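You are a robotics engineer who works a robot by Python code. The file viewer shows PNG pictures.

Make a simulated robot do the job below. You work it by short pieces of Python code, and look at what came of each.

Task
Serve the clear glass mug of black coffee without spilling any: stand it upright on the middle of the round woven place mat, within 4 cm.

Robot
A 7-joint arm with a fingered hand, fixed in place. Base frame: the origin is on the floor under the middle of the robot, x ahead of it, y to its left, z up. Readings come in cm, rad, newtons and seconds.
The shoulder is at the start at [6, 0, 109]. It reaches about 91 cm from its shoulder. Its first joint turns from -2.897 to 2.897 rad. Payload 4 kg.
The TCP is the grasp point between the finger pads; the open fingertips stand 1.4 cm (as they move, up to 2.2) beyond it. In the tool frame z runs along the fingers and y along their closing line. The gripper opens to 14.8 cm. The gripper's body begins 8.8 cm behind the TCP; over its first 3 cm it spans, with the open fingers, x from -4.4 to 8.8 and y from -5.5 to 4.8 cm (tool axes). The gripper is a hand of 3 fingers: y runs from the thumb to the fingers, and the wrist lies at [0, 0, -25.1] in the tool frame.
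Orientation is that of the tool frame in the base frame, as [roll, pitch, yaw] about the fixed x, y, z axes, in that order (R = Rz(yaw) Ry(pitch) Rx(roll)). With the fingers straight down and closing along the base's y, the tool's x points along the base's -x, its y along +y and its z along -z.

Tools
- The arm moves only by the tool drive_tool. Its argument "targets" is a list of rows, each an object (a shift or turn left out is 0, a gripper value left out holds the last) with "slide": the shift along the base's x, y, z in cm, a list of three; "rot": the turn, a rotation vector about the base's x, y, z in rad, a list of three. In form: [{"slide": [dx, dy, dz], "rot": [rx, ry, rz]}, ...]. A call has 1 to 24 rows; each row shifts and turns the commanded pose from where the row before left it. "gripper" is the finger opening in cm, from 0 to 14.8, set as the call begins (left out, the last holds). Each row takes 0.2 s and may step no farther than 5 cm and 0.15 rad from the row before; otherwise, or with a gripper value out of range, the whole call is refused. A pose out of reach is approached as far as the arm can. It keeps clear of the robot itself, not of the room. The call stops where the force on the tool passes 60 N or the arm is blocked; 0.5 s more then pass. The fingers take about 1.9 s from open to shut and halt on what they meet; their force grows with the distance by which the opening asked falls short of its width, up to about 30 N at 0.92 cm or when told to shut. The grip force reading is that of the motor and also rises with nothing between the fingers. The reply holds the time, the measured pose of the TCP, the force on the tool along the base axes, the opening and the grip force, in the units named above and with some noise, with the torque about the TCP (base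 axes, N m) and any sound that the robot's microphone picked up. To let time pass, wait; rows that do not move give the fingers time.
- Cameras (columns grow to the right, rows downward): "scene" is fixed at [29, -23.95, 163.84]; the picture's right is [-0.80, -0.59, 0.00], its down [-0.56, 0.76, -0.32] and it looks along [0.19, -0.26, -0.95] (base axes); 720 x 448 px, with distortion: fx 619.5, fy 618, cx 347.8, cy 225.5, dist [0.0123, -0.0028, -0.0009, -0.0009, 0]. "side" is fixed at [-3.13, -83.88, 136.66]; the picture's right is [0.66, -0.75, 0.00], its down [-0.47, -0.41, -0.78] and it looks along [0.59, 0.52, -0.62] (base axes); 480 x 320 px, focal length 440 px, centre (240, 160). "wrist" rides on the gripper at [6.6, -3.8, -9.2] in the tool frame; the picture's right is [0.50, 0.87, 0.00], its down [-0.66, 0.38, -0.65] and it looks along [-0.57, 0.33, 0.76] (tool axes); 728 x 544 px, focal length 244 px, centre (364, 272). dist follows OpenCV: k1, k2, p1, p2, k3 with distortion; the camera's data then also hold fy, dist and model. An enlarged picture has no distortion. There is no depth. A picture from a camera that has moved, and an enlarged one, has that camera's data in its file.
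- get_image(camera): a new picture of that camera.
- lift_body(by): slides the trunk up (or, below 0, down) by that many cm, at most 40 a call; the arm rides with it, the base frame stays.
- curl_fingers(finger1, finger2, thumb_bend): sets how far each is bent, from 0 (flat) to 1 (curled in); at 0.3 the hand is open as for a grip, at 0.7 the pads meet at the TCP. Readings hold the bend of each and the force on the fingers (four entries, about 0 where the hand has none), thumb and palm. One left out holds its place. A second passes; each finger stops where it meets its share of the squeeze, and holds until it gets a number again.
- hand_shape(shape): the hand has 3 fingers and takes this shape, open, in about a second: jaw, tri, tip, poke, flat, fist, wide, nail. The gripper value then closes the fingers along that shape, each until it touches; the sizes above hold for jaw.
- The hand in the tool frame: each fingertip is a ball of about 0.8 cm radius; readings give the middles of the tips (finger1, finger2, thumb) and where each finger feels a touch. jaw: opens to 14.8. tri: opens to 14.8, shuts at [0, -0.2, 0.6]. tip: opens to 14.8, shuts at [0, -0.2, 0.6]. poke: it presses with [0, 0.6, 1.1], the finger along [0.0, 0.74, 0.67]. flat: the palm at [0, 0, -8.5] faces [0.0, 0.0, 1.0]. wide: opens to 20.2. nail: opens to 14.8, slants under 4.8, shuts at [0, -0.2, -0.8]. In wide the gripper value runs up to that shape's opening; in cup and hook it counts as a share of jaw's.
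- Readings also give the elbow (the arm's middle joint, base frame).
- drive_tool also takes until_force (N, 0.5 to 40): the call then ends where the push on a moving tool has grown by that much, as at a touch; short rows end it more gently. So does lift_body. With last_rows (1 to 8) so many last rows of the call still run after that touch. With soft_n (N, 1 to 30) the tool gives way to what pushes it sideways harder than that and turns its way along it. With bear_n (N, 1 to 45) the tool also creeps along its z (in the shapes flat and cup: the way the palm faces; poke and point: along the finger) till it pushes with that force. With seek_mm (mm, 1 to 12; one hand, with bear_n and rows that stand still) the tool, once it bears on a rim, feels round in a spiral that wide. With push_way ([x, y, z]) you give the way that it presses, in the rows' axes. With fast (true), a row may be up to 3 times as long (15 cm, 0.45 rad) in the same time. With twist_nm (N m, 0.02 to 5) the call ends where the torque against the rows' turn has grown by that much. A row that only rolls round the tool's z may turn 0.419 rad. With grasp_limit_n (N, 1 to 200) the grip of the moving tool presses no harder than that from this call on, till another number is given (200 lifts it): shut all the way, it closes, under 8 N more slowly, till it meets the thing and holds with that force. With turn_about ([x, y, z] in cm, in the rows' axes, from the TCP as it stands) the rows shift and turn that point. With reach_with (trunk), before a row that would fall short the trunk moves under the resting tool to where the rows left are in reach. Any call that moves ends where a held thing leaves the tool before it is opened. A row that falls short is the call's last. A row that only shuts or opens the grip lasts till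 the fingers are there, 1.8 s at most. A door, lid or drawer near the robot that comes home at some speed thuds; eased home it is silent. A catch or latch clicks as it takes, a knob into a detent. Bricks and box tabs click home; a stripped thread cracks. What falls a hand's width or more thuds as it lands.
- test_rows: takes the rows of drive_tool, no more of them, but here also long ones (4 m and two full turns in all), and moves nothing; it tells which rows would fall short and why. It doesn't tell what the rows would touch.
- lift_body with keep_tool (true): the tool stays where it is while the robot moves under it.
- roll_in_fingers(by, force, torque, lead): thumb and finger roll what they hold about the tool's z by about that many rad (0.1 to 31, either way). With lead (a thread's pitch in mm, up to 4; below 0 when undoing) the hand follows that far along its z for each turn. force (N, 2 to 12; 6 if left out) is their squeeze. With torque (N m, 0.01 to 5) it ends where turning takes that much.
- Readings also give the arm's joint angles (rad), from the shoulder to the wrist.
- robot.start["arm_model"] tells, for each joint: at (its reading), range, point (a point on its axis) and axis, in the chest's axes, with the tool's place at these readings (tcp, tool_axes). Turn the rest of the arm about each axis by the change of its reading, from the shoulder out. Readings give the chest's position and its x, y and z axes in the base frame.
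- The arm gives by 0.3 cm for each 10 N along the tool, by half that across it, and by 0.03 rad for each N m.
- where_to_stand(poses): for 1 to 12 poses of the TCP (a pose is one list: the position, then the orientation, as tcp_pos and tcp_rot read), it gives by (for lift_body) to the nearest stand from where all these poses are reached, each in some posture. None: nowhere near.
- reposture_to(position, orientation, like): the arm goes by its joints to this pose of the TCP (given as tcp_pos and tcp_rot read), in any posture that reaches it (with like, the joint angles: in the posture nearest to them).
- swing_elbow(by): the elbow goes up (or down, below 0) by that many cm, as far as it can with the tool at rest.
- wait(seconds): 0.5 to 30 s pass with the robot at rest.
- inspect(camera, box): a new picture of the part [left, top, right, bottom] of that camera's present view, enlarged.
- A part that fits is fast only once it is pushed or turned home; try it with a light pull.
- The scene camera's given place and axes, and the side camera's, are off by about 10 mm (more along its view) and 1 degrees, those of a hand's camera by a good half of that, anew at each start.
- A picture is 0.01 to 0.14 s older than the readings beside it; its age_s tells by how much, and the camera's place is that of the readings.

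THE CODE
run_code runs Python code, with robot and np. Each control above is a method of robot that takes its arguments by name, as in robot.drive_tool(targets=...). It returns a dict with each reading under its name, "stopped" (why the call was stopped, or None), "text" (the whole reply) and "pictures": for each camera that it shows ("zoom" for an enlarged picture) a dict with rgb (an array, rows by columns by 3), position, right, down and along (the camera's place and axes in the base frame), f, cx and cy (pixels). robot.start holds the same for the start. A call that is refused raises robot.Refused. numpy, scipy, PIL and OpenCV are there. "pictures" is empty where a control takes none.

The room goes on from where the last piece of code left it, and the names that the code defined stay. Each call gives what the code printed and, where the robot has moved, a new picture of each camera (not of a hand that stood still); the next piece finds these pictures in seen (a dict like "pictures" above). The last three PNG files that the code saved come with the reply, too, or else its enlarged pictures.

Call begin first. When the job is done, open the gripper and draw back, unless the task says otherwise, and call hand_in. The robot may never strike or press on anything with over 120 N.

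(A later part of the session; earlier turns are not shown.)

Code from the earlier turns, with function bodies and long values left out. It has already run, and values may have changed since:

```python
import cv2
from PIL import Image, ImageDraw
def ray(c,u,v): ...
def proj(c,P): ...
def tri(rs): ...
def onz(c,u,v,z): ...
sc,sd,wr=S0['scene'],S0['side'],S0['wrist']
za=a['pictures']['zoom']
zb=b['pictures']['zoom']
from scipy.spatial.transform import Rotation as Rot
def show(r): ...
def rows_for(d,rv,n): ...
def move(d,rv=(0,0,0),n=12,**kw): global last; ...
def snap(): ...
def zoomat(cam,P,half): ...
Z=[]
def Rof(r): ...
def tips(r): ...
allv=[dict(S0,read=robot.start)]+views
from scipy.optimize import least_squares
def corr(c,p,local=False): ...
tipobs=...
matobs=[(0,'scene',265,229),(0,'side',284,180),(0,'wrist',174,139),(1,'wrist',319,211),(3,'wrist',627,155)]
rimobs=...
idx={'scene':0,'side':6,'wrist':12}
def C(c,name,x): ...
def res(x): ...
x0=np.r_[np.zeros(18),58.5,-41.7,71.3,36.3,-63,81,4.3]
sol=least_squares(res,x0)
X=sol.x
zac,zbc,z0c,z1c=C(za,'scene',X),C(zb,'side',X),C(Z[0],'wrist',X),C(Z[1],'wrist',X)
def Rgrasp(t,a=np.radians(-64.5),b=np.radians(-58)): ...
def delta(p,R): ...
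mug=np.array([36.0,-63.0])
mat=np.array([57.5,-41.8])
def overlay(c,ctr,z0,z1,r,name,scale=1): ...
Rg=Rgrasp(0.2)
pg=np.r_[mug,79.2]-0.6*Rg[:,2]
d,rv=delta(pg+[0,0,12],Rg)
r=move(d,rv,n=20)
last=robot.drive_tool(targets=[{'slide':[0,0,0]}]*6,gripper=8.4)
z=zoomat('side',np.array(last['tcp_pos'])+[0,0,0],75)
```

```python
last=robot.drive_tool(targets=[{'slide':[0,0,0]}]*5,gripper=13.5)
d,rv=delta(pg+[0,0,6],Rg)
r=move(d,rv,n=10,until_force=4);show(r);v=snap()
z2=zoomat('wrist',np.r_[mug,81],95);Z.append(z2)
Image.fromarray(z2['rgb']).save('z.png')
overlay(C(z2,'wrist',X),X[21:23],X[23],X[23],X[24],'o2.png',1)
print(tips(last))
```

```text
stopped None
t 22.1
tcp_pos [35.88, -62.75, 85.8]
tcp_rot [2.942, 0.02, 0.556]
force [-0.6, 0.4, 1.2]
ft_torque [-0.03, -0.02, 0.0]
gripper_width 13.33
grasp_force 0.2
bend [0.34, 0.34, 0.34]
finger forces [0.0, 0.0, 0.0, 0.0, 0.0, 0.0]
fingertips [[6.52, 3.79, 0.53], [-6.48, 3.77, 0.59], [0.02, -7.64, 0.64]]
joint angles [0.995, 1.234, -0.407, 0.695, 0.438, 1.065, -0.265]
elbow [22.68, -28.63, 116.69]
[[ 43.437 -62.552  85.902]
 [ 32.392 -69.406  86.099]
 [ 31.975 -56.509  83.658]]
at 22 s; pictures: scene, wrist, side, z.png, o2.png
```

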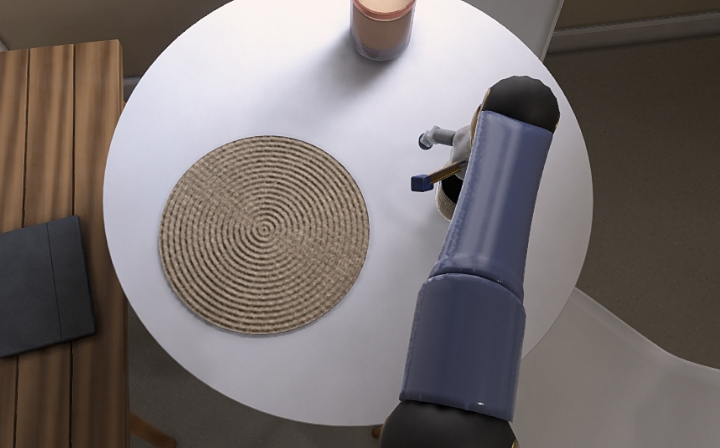

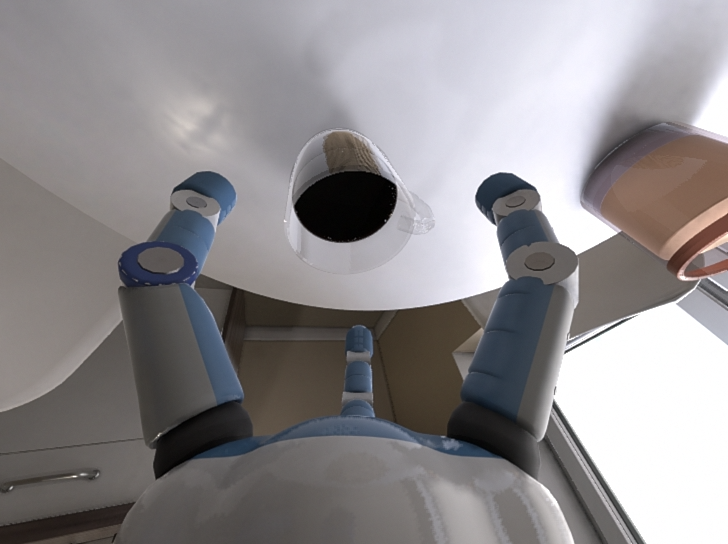

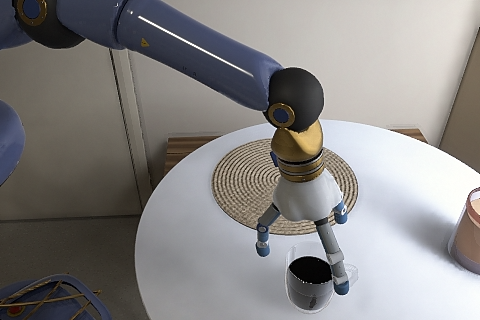

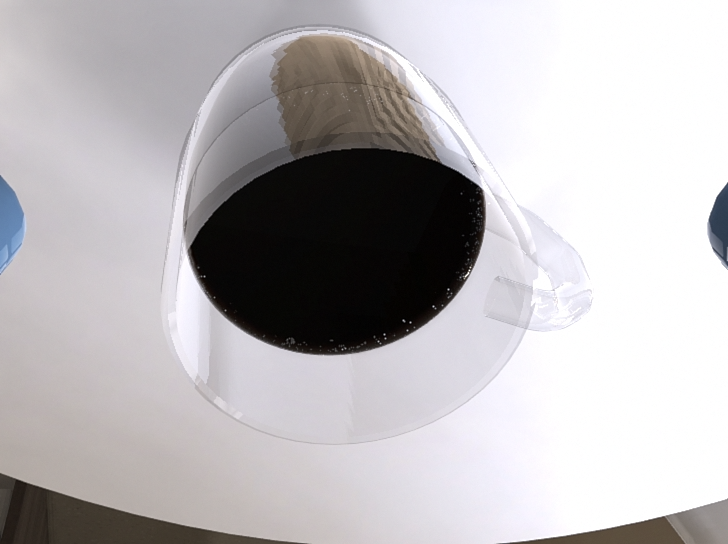

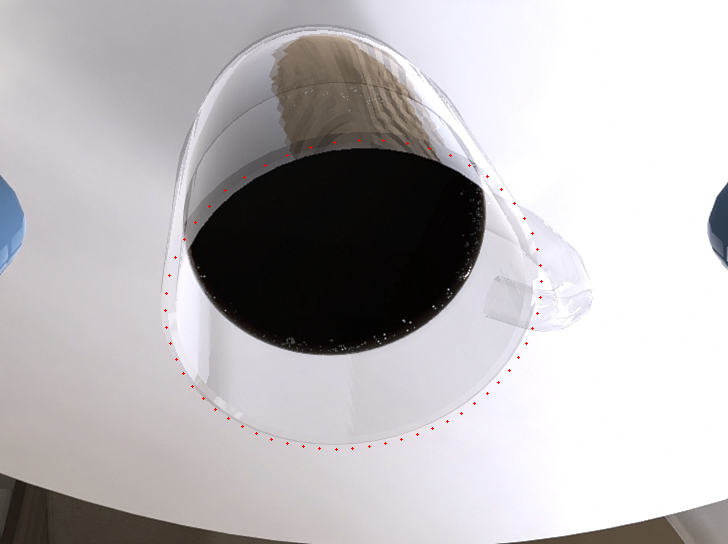

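```python
rimobs.append((z2,'wrist',np.array([(162,315),(178,368),(230,420),(330,444),(430,425),(500,375),(532,315),(360,131),(260,160)])))
sol=least_squares(res,X);X=sol.x
print(X[:18].reshape(3,6));print('mat',X[18:21],'rim',X[21:]);print(np.abs(sol.fun).max())
mug=X[21:23].copy();mat=X[18:20].copy()
pg=np.r_[mug,X[23]-3.1]-0.6*Rg[:,2]
d,rv=delta(pg,Rg)
r=move(d,rv,n=12,until_force=4);show(r);v=snap()
print(pg,tips(last),tips(last).mean(0))
z=zoomat('side',np.r_[mug,79],55)
Image.fromarray(z['rgb']).resize((960,640),Image.BICUBIC).save('z.png')
```

```text
[[ 1.114 -0.32   1.024  0.01  -0.007 -0.014]
 [-0.162 -0.065  0.374  0.003 -0.012 -0.   ]
 [ 0.466 -0.081 -1.382 -0.003 -0.    -0.001]]
mat [ 57.498 -41.805  72.83 ] rim [ 36.054 -62.957  82.349   4.229]
1.9188360535898226
stopped None
t 25.3
tcp_pos [36.1, -62.77, 79.71]
tcp_rot [2.944, 0.02, 0.556]
force [-0.1, -0.1, 0.2]
ft_torque [0.03, 0.0, 0.0]
gripper_width 13.33
grasp_force 0.1
bend [0.34, 0.34, 0.34]
finger forces [0.1, 0.0, 0.0, 0.0, 0.0, 0.1]
fingertips [[6.52, 3.79, 0.53], [-6.48, 3.77, 0.59], [0.02, -7.64, 0.64]]
joint angles [0.986, 1.354, -0.45, 0.654, 0.513, 1.0, -0.281]
elbow [23.25, -28.62, 113.4]
[ 36.003 -62.849  79.837] [[ 43.657 -62.572  79.804]
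 [ 32.612 -69.426  80.001]
 [ 32.193 -56.526  77.583]] [ 36.154 -62.841  79.129]
at 25 s; pictures: scene, wrist, side, z.png
```

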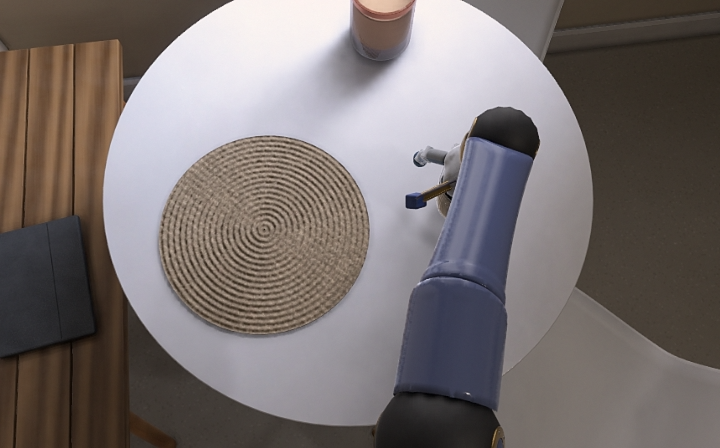

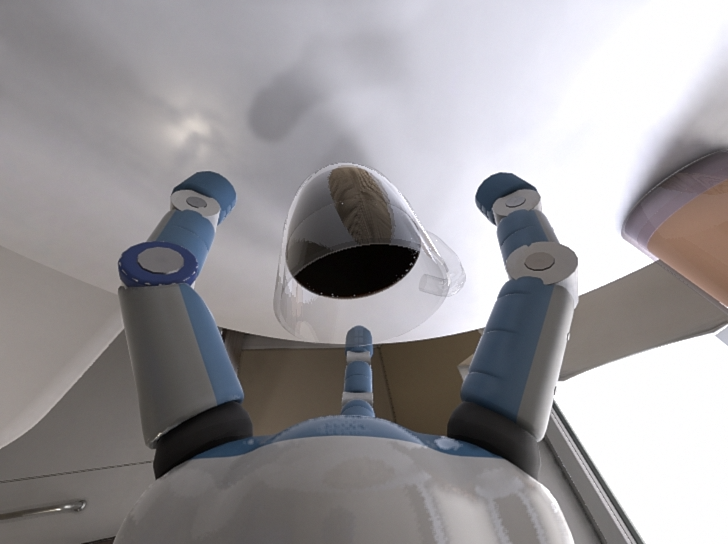

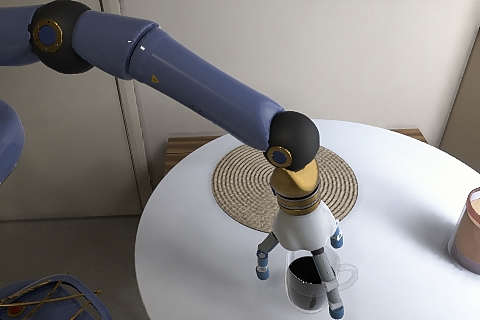

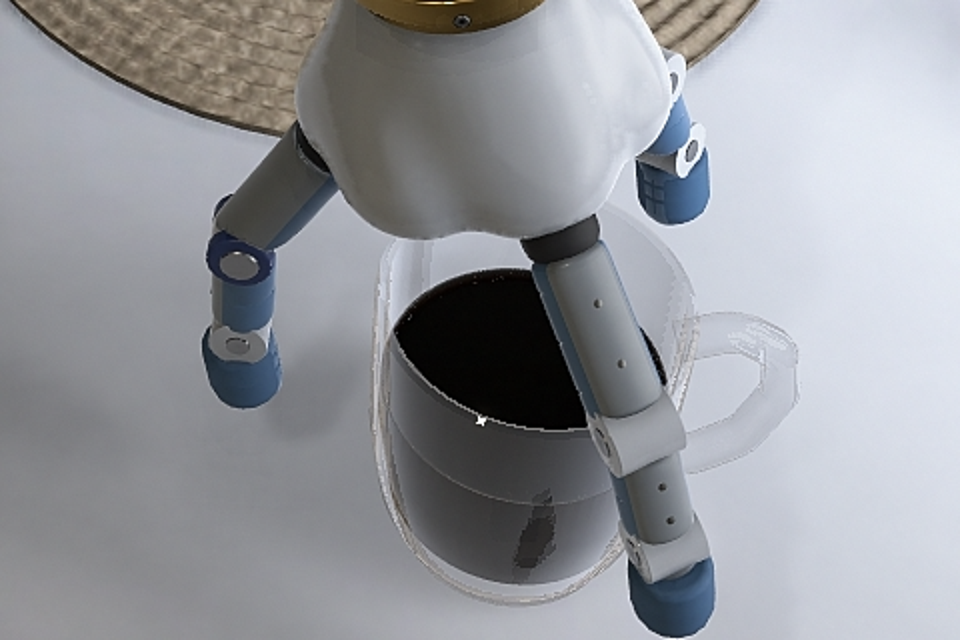

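```python
still=lambda n:[{'slide':[0,0,0]}]*n
r=move([-0.08,-0.1,0],n=3,gripper=10.2);show(r)
F0=robot.wait(seconds=1.0);print(F0['force'],F0['ft_torque'])
last=robot.drive_tool(targets=still(10),gripper=0,grasp_limit_n=5);print(last['text']);v=snap()
print(tips(last))
z=zoomat('side',np.r_[mug,79],55)
Image.fromarray(z['rgb']).resize((960,640),Image.BICUBIC).save('z.png')
```

```text
stopped None
t 26.9
tcp_pos [36.04, -62.84, 79.89]
tcp_rot [2.944, 0.02, 0.556]
force [-0.6, 0.6, -1.2]
ft_torque [0.03, -0.01, 0.02]
gripper_width 10.13
grasp_force 0.1
bend [0.43, 0.43, 0.43]
finger forces [0.0, 0.1, 0.0, 0.1, 0.0, 0.0]
fingertips [[5.1, 2.87, 0.64], [-5.13, 2.91, 0.63], [0.04, -5.9, 0.59]]
joint angles [0.99, 1.356, -0.45, 0.651, 0.513, 1.0, -0.283]
elbow [23.22, -29.19, 113.14]
[0.0, -0.6, 0.0] [0.0, 0.01, -0.03]
t: 31.3
tcp_pos: [36.05, -62.85, 79.87]
tcp_rot: [2.944, 0.02, 0.556]
force: [0.8, -0.7, -0.3]
mean force: [0.15, -0.18, -0.01]
ft_torque: [0.0, -0.04, -0.02]
gripper_width: 7.9
grasp_force: 5.1
shape: jaw
bend: [0.49, 0.49, 0.48]
finger forces: [4.4, 4.2, 0.1, 0.1, 3.5, 0.0]
fingertips: [[4.15, 2.4, 0.63], [-4.11, 2.44, 0.62], [-0.01, -4.77, 0.65]]
touch: [[3.64, 2.02, 0.43], [-3.55, 1.96, 0.55], [-0.01, -4.17, 0.67]]
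joint angles: [0.99, 1.356, -0.45, 0.651, 0.513, 1.0, -0.283]
elbow: [23.22, -29.19, 113.14]
joints allow a turn about the tool's z of: [3.316, -2.967]
trunk travel left (down, up): [-52.5, 6.5]
chest position: [0.04, -0.06, 109.12]
chest axes: [[1.0, 0.0, -0.0001], [0.0, 1.0, 0.0002], [0.0001, -0.0002, 1.0]]
[[ 40.879 -62.766  79.64 ]
 [ 33.885 -67.156  79.823]
 [ 33.614 -59.008  78.297]]
at 31 s; pictures: scene, wrist, side, z.png
```

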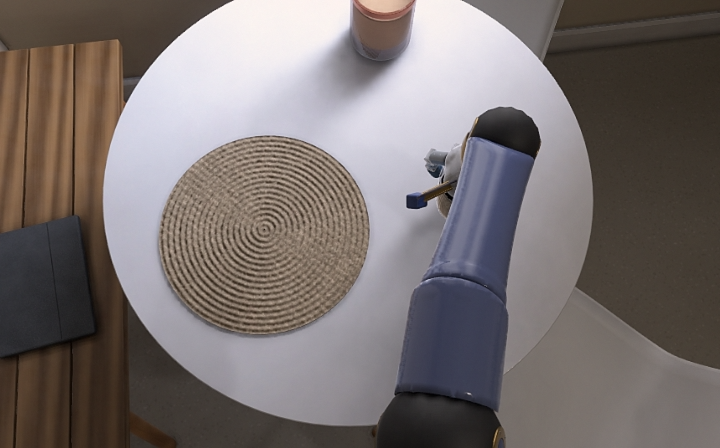

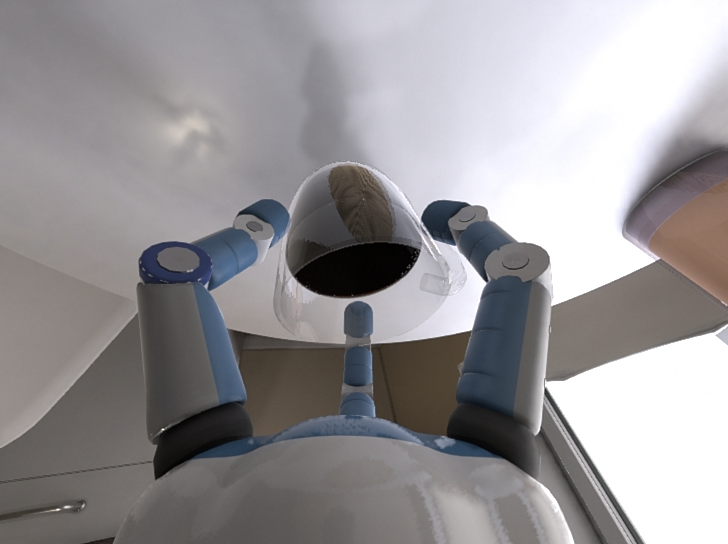

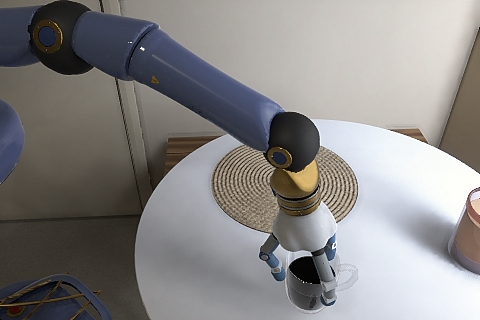

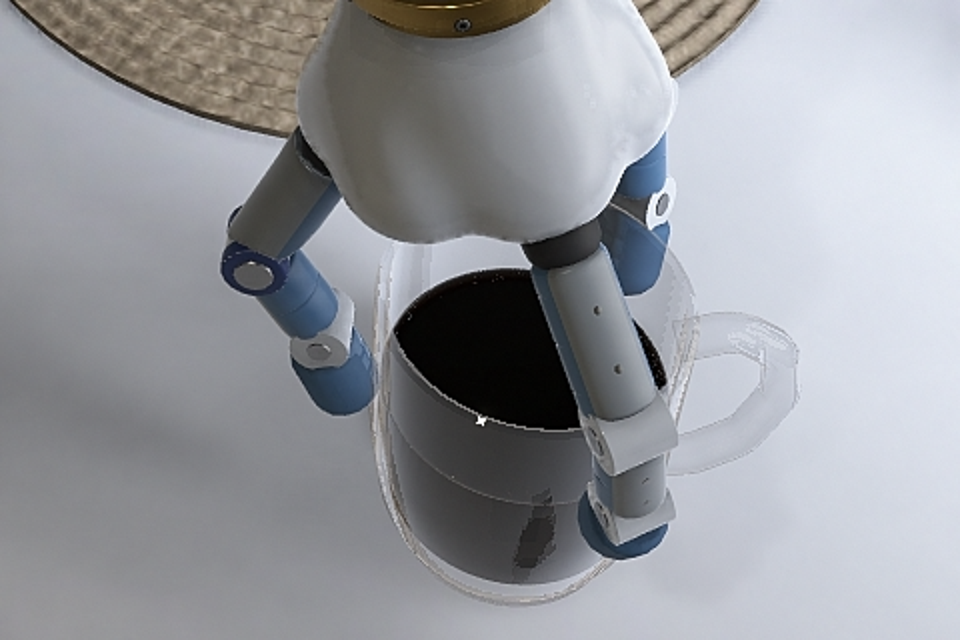

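```python
last=robot.drive_tool(targets=still(6),gripper=0,grasp_limit_n=15);print(last['text'])
zw_before=robot.inspect(camera='wrist',box=[230,150,500,352])['pictures']['zoom']
grasp_read=last
ok=min(last['finger forces'][0],last['finger forces'][1],last['finger forces'][4])>6 and np.linalg.norm(last['force'])<6
print('ok',ok)
if ok:
    r=move([0,0,1.5],n=8);print(r['text'])
    last=robot.wait(seconds=1.0);print(last['text'])
    zw=robot.inspect(camera='wrist',box=[230,150,500,352])['pictures']['zoom']
    Image.fromarray(np.hstack([zw_before['rgb'],zw['rgb']])).save('z.png')
```

```text
t: 33.1
tcp_pos: [36.04, -62.84, 79.86]
tcp_rot: [2.944, 0.019, 0.556]
force: [0.1, -0.7, -0.1]
mean force: [0.75, -0.61, -0.18]
ft_torque: [0.05, 0.01, -0.01]
gripper_width: 7.75
grasp_force: 14.9
shape: jaw
bend: [0.5, 0.5, 0.48]
finger forces: [12.9, 12.6, 0.0, 0.1, 12.1, 0.0]
fingertips: [[4.08, 2.25, 0.58], [-4.09, 2.22, 0.63], [-0.05, -4.64, 0.64]]
touch: [[3.61, 1.95, 0.49], [-3.52, 1.95, 0.53], [0.01, -4.2, 0.73]]
joint angles: [0.99, 1.358, -0.45, 0.646, 0.513, 1.005, -0.281]
elbow: [23.06, -28.96, 113.21]
joints allow a turn about the tool's z of: [3.316, -2.967]
trunk travel left (down, up): [-52.5, 6.5]
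chest position: [0.05, -0.07, 109.11]
chest axes: [[1.0, 0.0, -0.0002], [0.0, 1.0, 0.0003], [0.0002, -0.0003, 1.0]]
ok True
t: 35.2
tcp_pos: [36.09, -62.91, 81.34]
tcp_rot: [2.942, 0.019, 0.556]
force: [0.2, 0.6, -4.7]
ft_torque: [0.02, 0.02, 0.0]
gripper_width: 7.71
grasp_force: 15.1
shape: jaw
bend: [0.51, 0.5, 0.48]
finger forces: [12.4, 12.2, 0.0, 0.0, 16.2, 0.0]
fingertips: [[3.65, 2.44, 0.57], [-3.74, 2.26, 0.62], [0.04, -4.89, 0.66]]
touch: [[3.34, 2.09, 0.54], [-3.38, 2.0, 0.44], [-0.03, -4.47, 0.65]]
joint angles: [0.988, 1.328, -0.452, 0.66, 0.508, 1.021, -0.281]
elbow: [23.05, -28.97, 114.11]
joints allow a turn about the tool's z of: [3.316, -2.967]
trunk travel left (down, up): [-52.5, 6.5]
chest position: [0.05, -0.09, 109.11]
chest axes: [[1.0, 0.0, -0.0002], [0.0, 1.0, 0.0005], [0.0002, -0.0005, 1.0]]
t: 36.2
tcp_pos: [36.1, -62.91, 81.33]
tcp_rot: [2.942, 0.019, 0.556]
force: [0.3, 0.3, -4.9]
mean force: [-0.07, 0.4, -4.75]
ft_torque: [0.01, -0.01, -0.02]
gripper_width: 7.78
grasp_force: 15.2
shape: jaw
bend: [0.51, 0.51, 0.47]
finger forces: [11.3, 10.8, 0.1, 0.1, 17.3, 0.0]
fingertips: [[3.82, 2.21, 0.65], [-3.8, 2.22, 0.51], [0.0, -5.05, 0.63]]
touch: [[3.34, 1.81, 0.48], [-3.45, 1.9, 0.49], [0.04, -4.45, 0.57]]
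joint angles: [0.988, 1.328, -0.452, 0.661, 0.508, 1.019, -0.281]
elbow: [23.05, -28.97, 114.11]
trunk travel left (down, up): [-52.5, 6.5]
chest position: [0.05, -0.09, 109.11]
chest axes: [[1.0, 0.0, -0.0002], [0.0, 1.0, 0.0005], [0.0002, -0.0005, 1.0]]
at 36 s; pictures: scene, wrist, side, z.png
```

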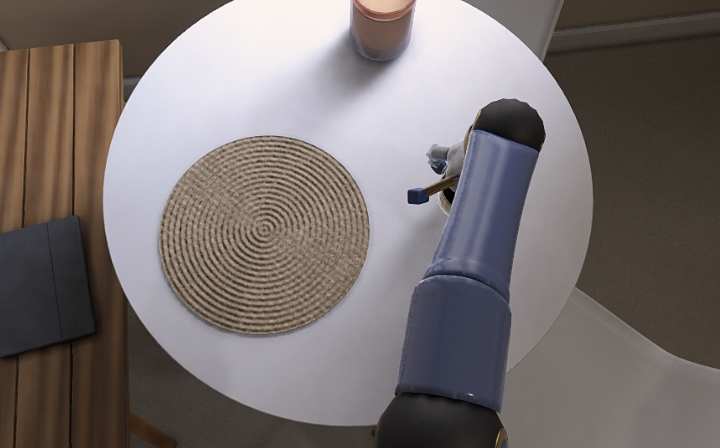

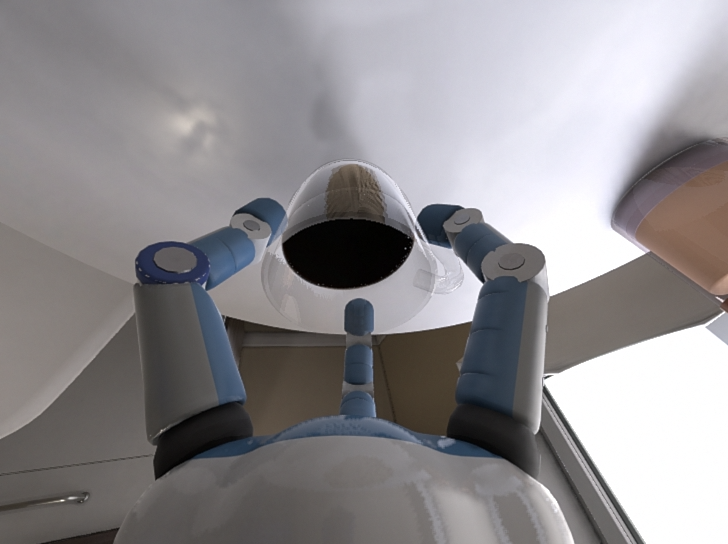

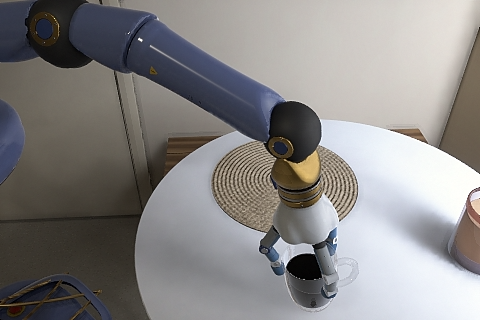

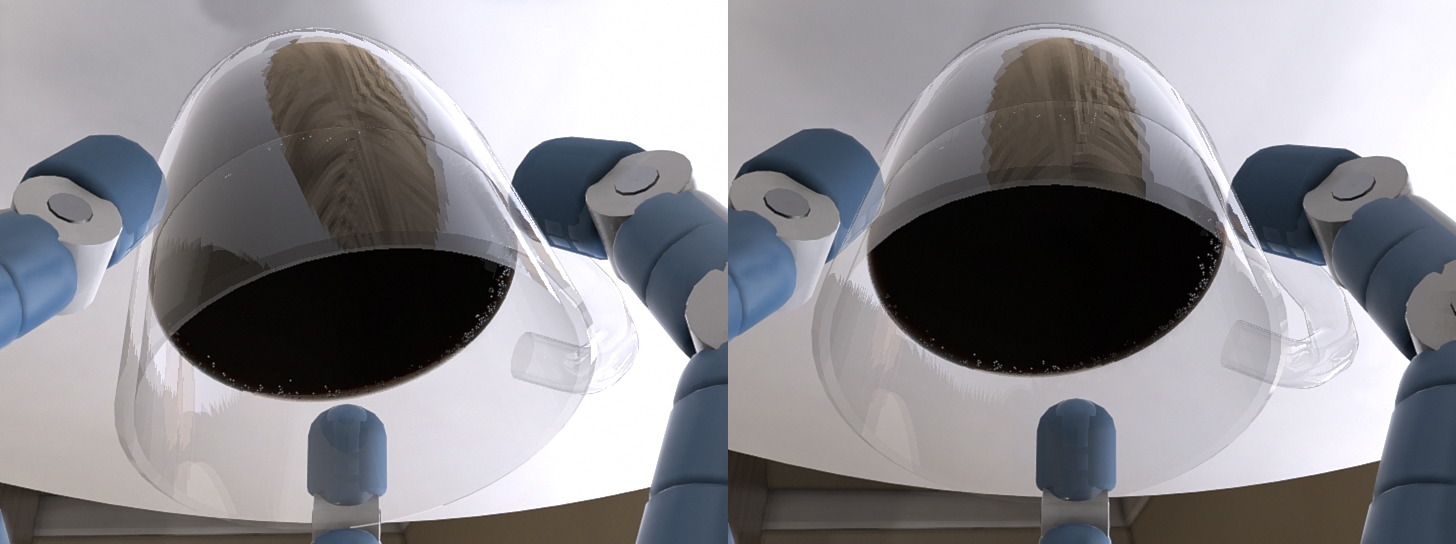

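```python
def fit_rim(obs,init,r=4.23):
    # obs: list of (corrected camera, pixels); circle with free centre and tilt
    def f(p):
        n=np.array([p[3],p[4],1.]);n/=np.linalg.norm(n);out=[]
        for c,P in obs:
            for u,v in P:
                o,d=ray(c,u,v);q=o+d*((p[:3]-o)@n)/(d@n);out.append(np.linalg.norm(q-p[:3])-r)
        return out
    s=least_squares(f,init);return s.x,s.fun
zs=zoomat('side',np.r_[mug,80],45)
Image.fromarray(zs['rgb']).resize((1440,960),Image.BICUBIC).save('zs.png')
Image.fromarray(zw['rgb']).resize((1456,1088),Image.BICUBIC).save('zw.png')
```

```text
at 36 s; pictures: zs.png, zw.png
```

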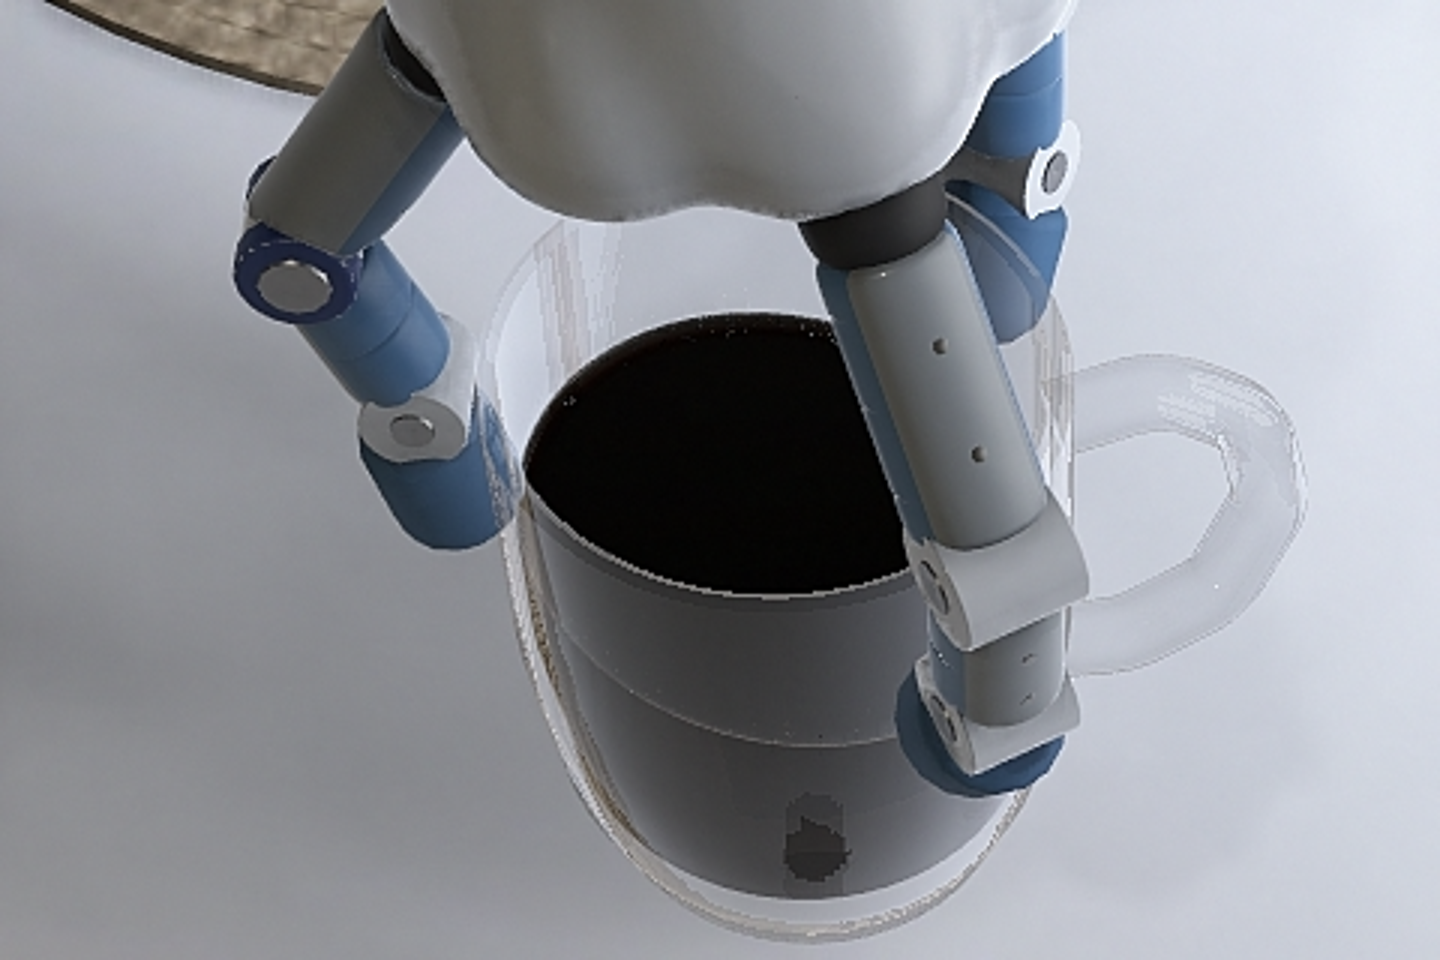

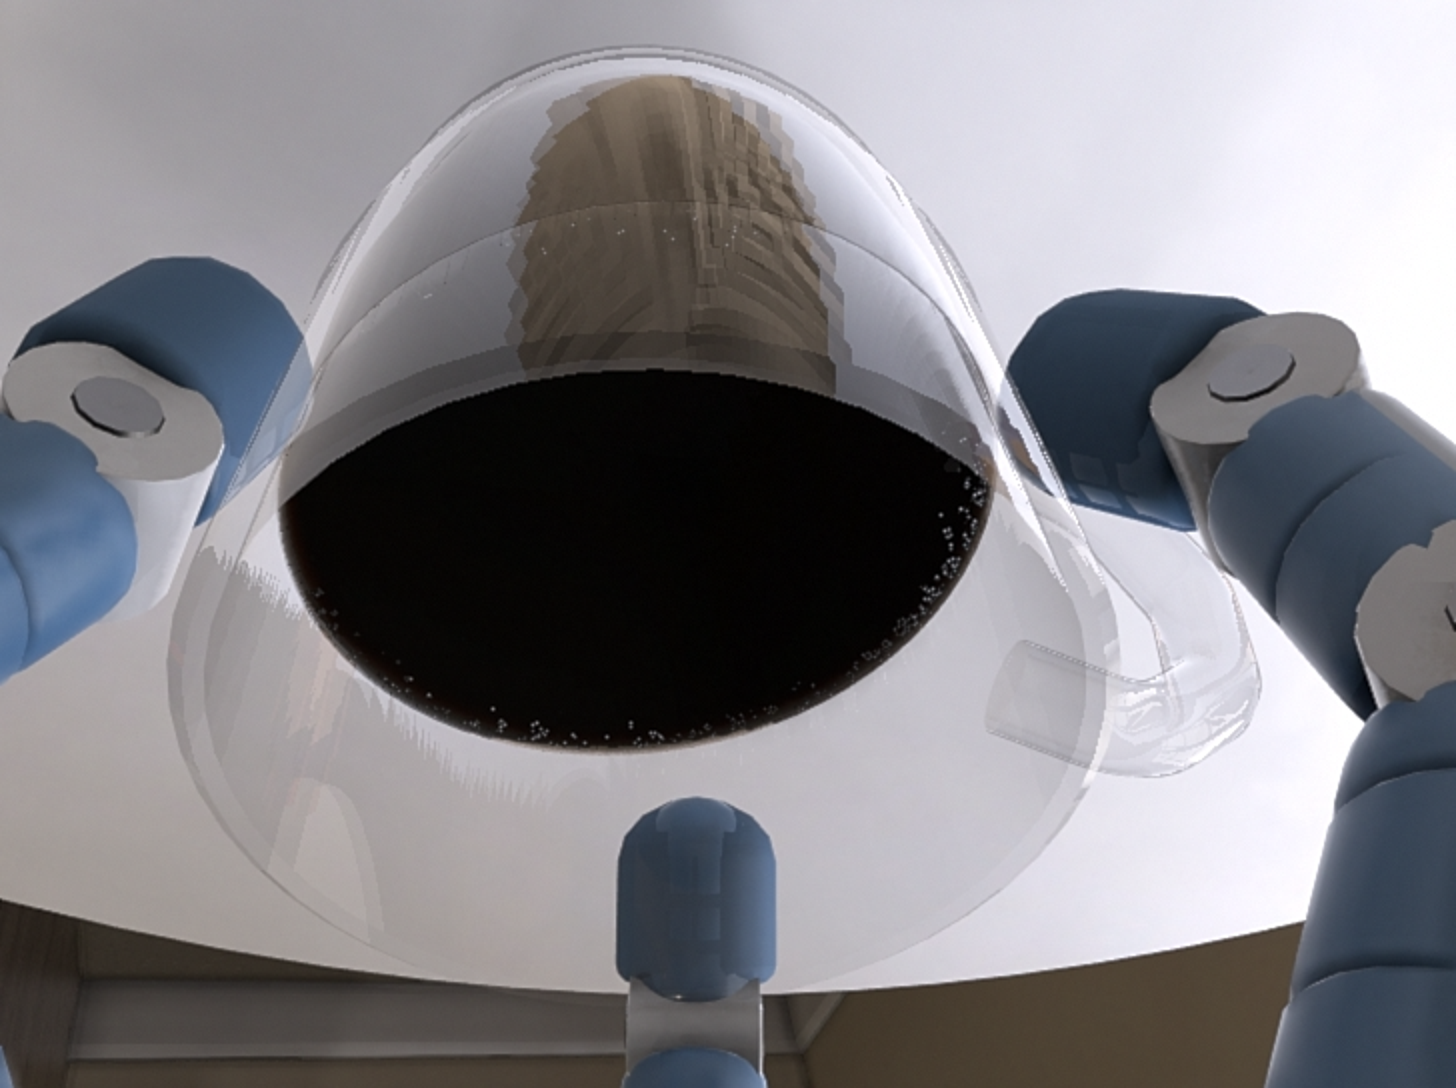

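```python
Pw=np.array([(167,660),(190,770),(280,890),(400,965),(650,1006),(900,968),(1040,855),(1110,740),(1118,640),(650,332),(480,360),(350,420),(830,355),(950,405)])/2
Ps=np.array([(545,235),(495,305),(482,380),(520,490),(640,580),(780,612),(890,592),(1040,275),(960,200)])/3
ow=(C(zw,'wrist',X),Pw);os_=(C(zs,'side',X),Ps)
for ob in [[ow],[os_],[ow,os_]]:
    p,f=fit_rim(ob,[36,-62.5,83.8,-.07,.15]);print(p,np.degrees(np.hypot(*p[3:])),np.degrees(np.arctan2(p[4],p[3])),np.abs(f).max())
Pb=np.array([(115,420),(130,465),(200,505),(300,523),(450,505),(540,455),(585,385),(400,233),(300,250),(210,290),(500,243)])
pb,f=fit_rim([(C(zw_before,'wrist',X),Pb)],[36,-63,82.4,0,0]);print('before',pb,np.degrees(np.hypot(*pb[3:])),np.abs(f).max())
print('hand up axis',-Rof(last)[:,2])
print(robot.where_to_stand(poses=[[*mat,80.2,np.pi,0,0.556]])['text'])
for t in [0,0.02,0.04,0.06,0.08]:
    R=Rgrasp(t,a=np.radians(-39),b=np.radians(-33))
    d,rv=delta(np.r_[mat,80.2],R)
    print(t,np.linalg.norm(np.r_[mat,80.2]-25.1*R[:,2]-[6.05,-.09,109.1]),robot.test_rows(targets=[{'slide':d.tolist(),'rot':rv.tolist()}])['text'][:200])
```

```text
[ 35.853 -62.622  82.995  -0.061   0.142] 8.8648051355683 113.12358905589453 0.14909082922686068
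[ 36.439 -62.121  82.244  -0.065   0.111] 7.354535690357027 120.51889785876254 0.041022331749757335
[ 35.875 -62.517  83.07   -0.061   0.131] 8.271985144014863 114.8269391673895 0.18476617260426664
before [ 36.046 -62.975  82.328  -0.03    0.007] 1.776631601219663 0.14412077257118927
hand up axis [-0.089  0.178  0.98 ]
by: None
0 66.34316418356869 every row is in reach
fingertips at the last pose, as now bent (base frame): [[61.3, -39.8, 79.7], [57.2, -46.2, 79.7], [53.2, -39.1, 79.7]]
0.02 65.84231802271063 every row is in reach
fingertips at the last pose, as now bent (base frame): [[61.3, -39.8, 79.7], [57.2, -46.2, 79.7], [53.2, -39.1, 79.6]]
0.04 65.34227593931745 every row is in reach
fingertips at the last pose, as now bent (base frame): [[61.3, -39.8, 79.7], [57.2, -46.2, 79.8], [53.2, -39.1, 79.5]]
0.06 64.84325885640547 every row is in reach
fingertips at the last pose, as now bent (base frame): [[61.3, -39.9, 79.8], [57.2, -46.2, 79.9], [53.2, -39.1, 79.4]]
0.08 64.34549254008871 every row is in reach
fingertips at the last pose, as now bent (base frame): [[61.4, -39.9, 79.8], [57.2, -46.2, 79.9], [53.3, -39.1, 79.3]]
at 36 s; pictures: scene, wrist, side
```

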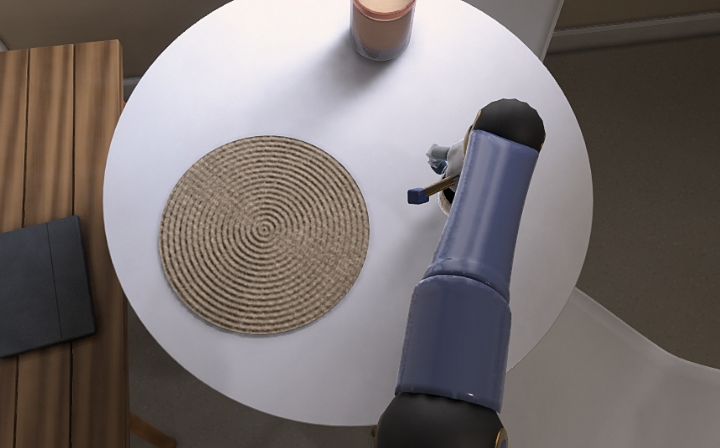

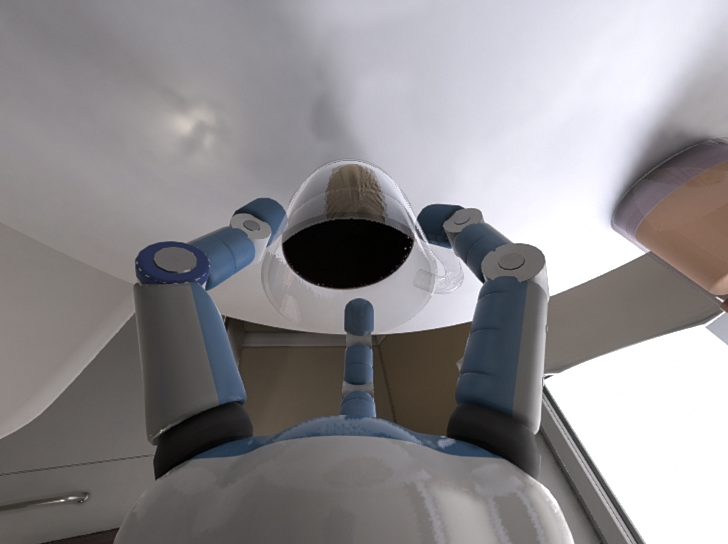

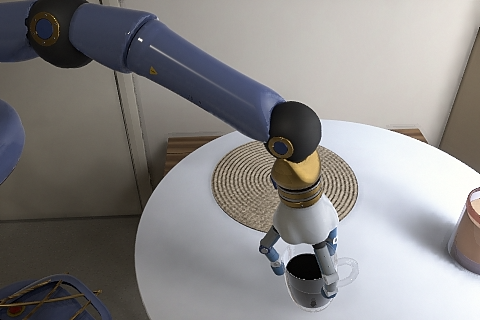

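```python
def wz(): return robot.inspect(camera='wrist',box=[230,150,500,352])['pictures']['zoom']
def blob(z):
    g=z['rgb'].astype(int).max(2);m=(g<28).astype(np.uint8)
    n,l,st,ce=cv2.connectedComponentsWithStats(m);i=1+np.argmax(st[1:,4]);return st[i],ce[i].round(1)
print(blob(zw_before),blob(zw))
r=move([0,0,1.2],n=6);za1=wz();print(blob(za1))
last=robot.wait(seconds=1.5);print(last['text']);za2=wz();print(blob(za2))
Image.fromarray(np.hstack([zw['rgb'],za2['rgb']])).save('z.png')
```

```text
(array([  173,   248,   335,   147, 33119], dtype=int32), array([343.3, 319.4])) (array([  144,   185,   348,   188, 48165], dtype=int32), array([314.5, 274.8]))
(array([  137,   180,   351,   192, 49580], dtype=int32), array([308.3, 271.4]))
t: 39.2
tcp_pos: [36.09, -62.93, 82.61]
tcp_rot: [2.942, 0.019, 0.556]
force: [0.0, -0.1, -4.2]
mean force: [0.11, 0.18, -4.54]
ft_torque: [0.0, 0.0, 0.01]
gripper_width: 7.91
grasp_force: 15.2
shape: jaw
bend: [0.51, 0.51, 0.46]
finger forces: [10.1, 9.5, 0.0, 0.1, 18.9, 0.1]
fingertips: [[3.73, 1.98, 0.57], [-3.8, 1.97, 0.59], [0.02, -5.18, 0.66]]
touch: [[3.47, 1.64, 0.53], [-3.43, 1.74, 0.52], [0.0, -4.72, 0.64]]
joint angles: [0.986, 1.306, -0.454, 0.668, 0.503, 1.037, -0.283]
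elbow: [23.21, -28.7, 114.68]
trunk travel left (down, up): [-52.5, 6.5]
chest position: [0.05, -0.09, 109.11]
chest axes: [[1.0, 0.0, -0.0002], [0.0, 1.0, 0.0005], [0.0002, -0.0005, 1.0]]
(array([  132,   177,   352,   193, 49931], dtype=int32), array([304.3, 269.4]))
at 39 s; pictures: scene, wrist, side, z.png
```

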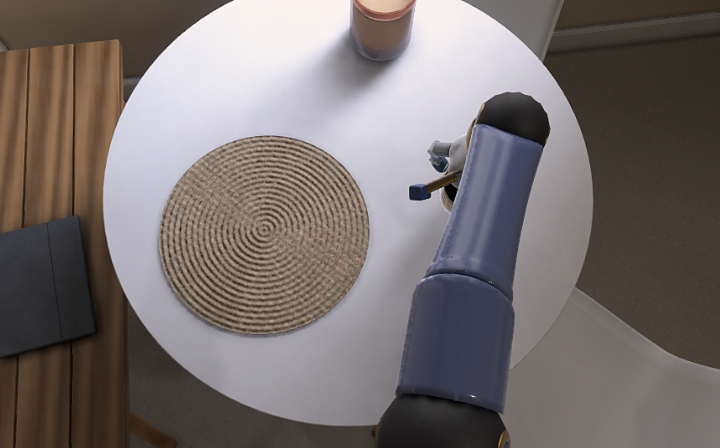

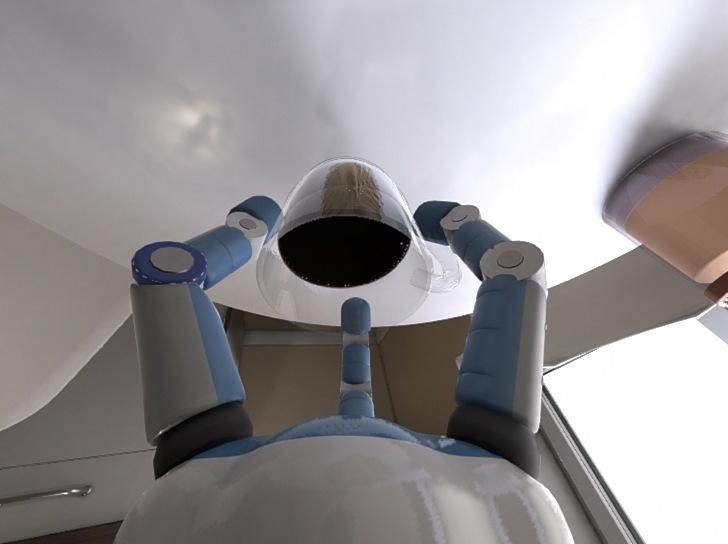

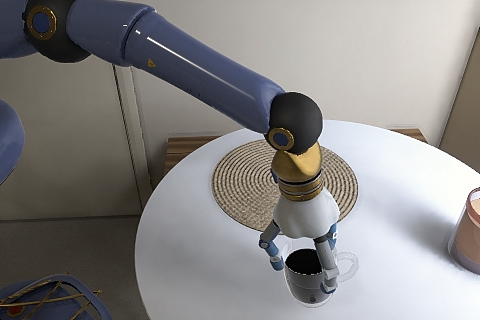

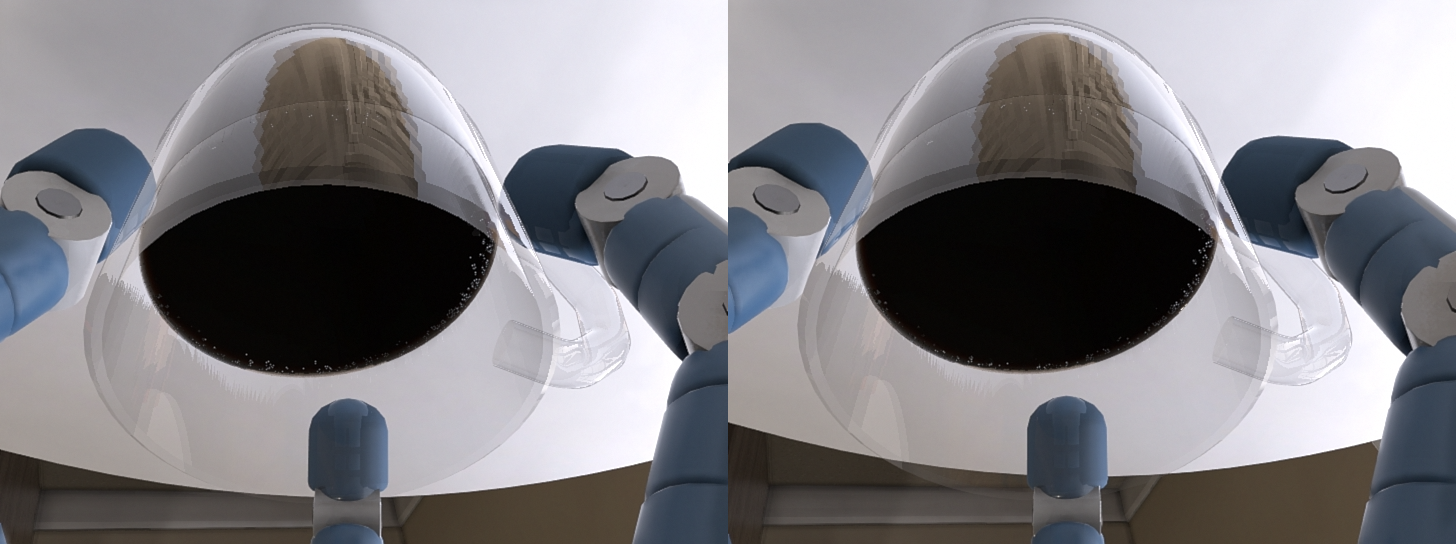

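```python
Rmid=Rgrasp(0.10,a=np.radians(-52),b=np.radians(-45.5))
pmid=np.r_[45.6,-51.0,83.6]
d,rv=delta(pmid,Rmid)
rows=rows_for(d,rv,16)
tt=robot.test_rows(targets=rows)['text'];print(tt)
if tt.startswith('every'):
    last=robot.drive_tool(targets=rows);print(last['text'])
    za3=wz();print(blob(za3))
    Image.fromarray(np.hstack([za2['rgb'],za3['rgb']])).save('z.png')
```

```text
every row is in reach
fingertips at the last pose, as now bent (base frame): [[49.7, -49.8, 83.1], [44.2, -55.1, 83.2], [41.9, -47.4, 82.4]]
t: 42.7
tcp_pos: [45.66, -50.96, 83.69]
tcp_rot: [3.038, 0.016, 0.775]
force: [0.6, 0.8, -5.3]
ft_torque: [0.0, -0.02, 0.0]
gripper_width: 7.87
grasp_force: 14.8
shape: jaw
bend: [0.51, 0.51, 0.46]
finger forces: [10.5, 9.7, 0.0, 0.0, 18.6, 0.0]
fingertips: [[3.85, 1.85, 0.66], [-3.8, 1.97, 0.59], [0.02, -5.18, 0.66]]
touch: [[3.34, 1.58, 0.46], [-3.4, 1.57, 0.52], [-0.05, -4.75, 0.63]]
joint angles: [0.728, 1.143, -0.41, 0.963, 0.438, 1.002, -0.318]
elbow: [28.84, -22.37, 120.1]
joints allow a turn about the tool's z of: [3.491, -3.142]
trunk travel left (down, up): [-52.5, 6.5]
chest position: [0.06, -0.07, 109.11]
chest axes: [[1.0, 0.0, -0.0003], [0.0, 1.0, 0.0003], [0.0003, -0.0003, 1.0]]
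(array([  136,   177,   350,   197, 51187], dtype=int32), array([308.2, 271.2]))
at 43 s; pictures: scene, wrist, side, z.png
```

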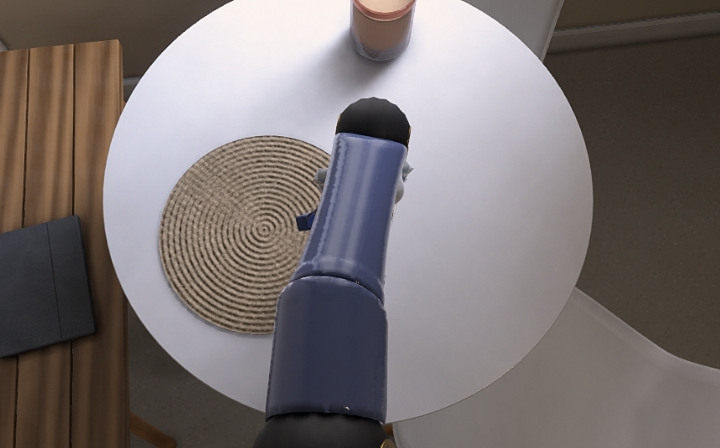

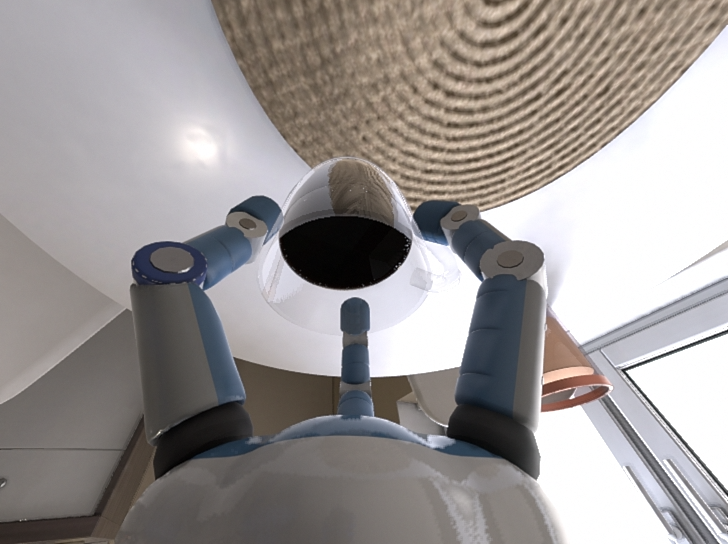

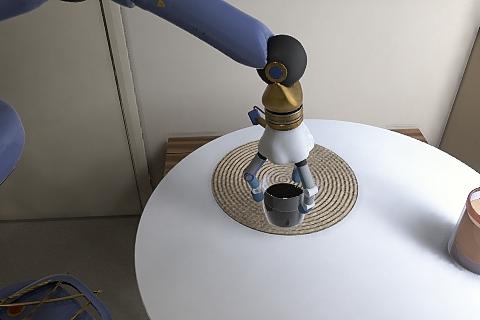

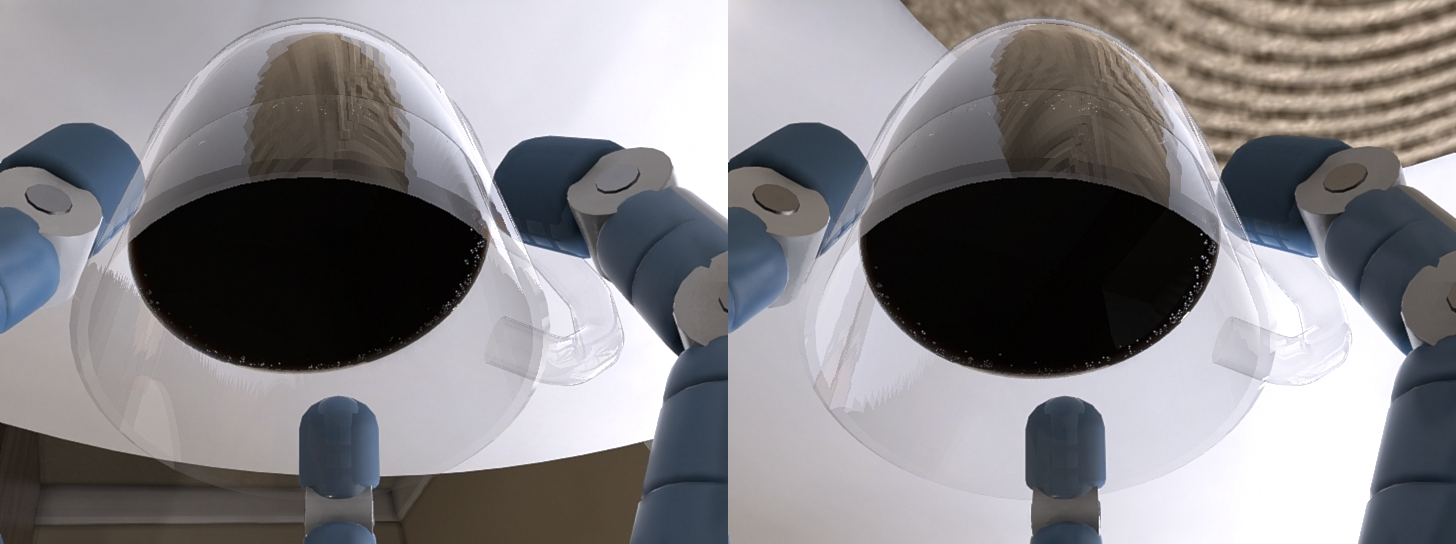

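```python
P3=np.array([(799,330),(808,385),(850,440),(920,480),(1050,500),(1170,478),(1245,418),(1274,345),(1040,158),(960,172),(1130,168),(1190,195)])-[728,0]
p,f=fit_rim([(C(za3,'wrist',X),P3)],[45.5,-50.5,85.5,0,0]);print(p,np.degrees(np.hypot(*p[3:])),np.abs(f).max())
R=Rof(last);n=np.array([p[3],p[4],1]);n/=np.linalg.norm(n)
n_t=R.T@n; rim_t=R.T@(p[:3]-np.array(last['tcp_pos']));print('axis in tool',n_t,'rim in tool',rim_t)
Rf=Rgrasp(0.04,a=np.radians(-39),b=np.radians(-33))
print('mug axis at the end',Rf@n_t)
base_t=rim_t-9.85*n_t
pf=np.r_[mat,72.83+1.8]-Rf@base_t;print(pf,np.linalg.norm(pf-25.1*Rf[:,2]-[6.05,-.09,109.1]))
d,rv=delta(pf,Rf)
rows=rows_for(d,rv,16)
print(robot.test_rows(targets=rows+[{'slide':[0,0,-3]}])['text'])
```

```text
[ 45.047 -50.489  85.362  -0.02    0.048] 2.986061559332737 0.11109716774374157
axis in tool [ 0.003  0.055 -0.998] rim in tool [-0.135 -0.589 -1.74 ]
mug axis at the end [ 0.017 -0.002  1.   ]
[ 58.284 -42.078  82.763] 66.02640011677074
every row is in reach
fingertips at the last pose, as now bent (base frame): [[61.8, -40.0, 79.1], [57.8, -46.4, 79.1], [53.8, -39.3, 78.8]]
at 43 s; pictures: scene, wrist, side
```

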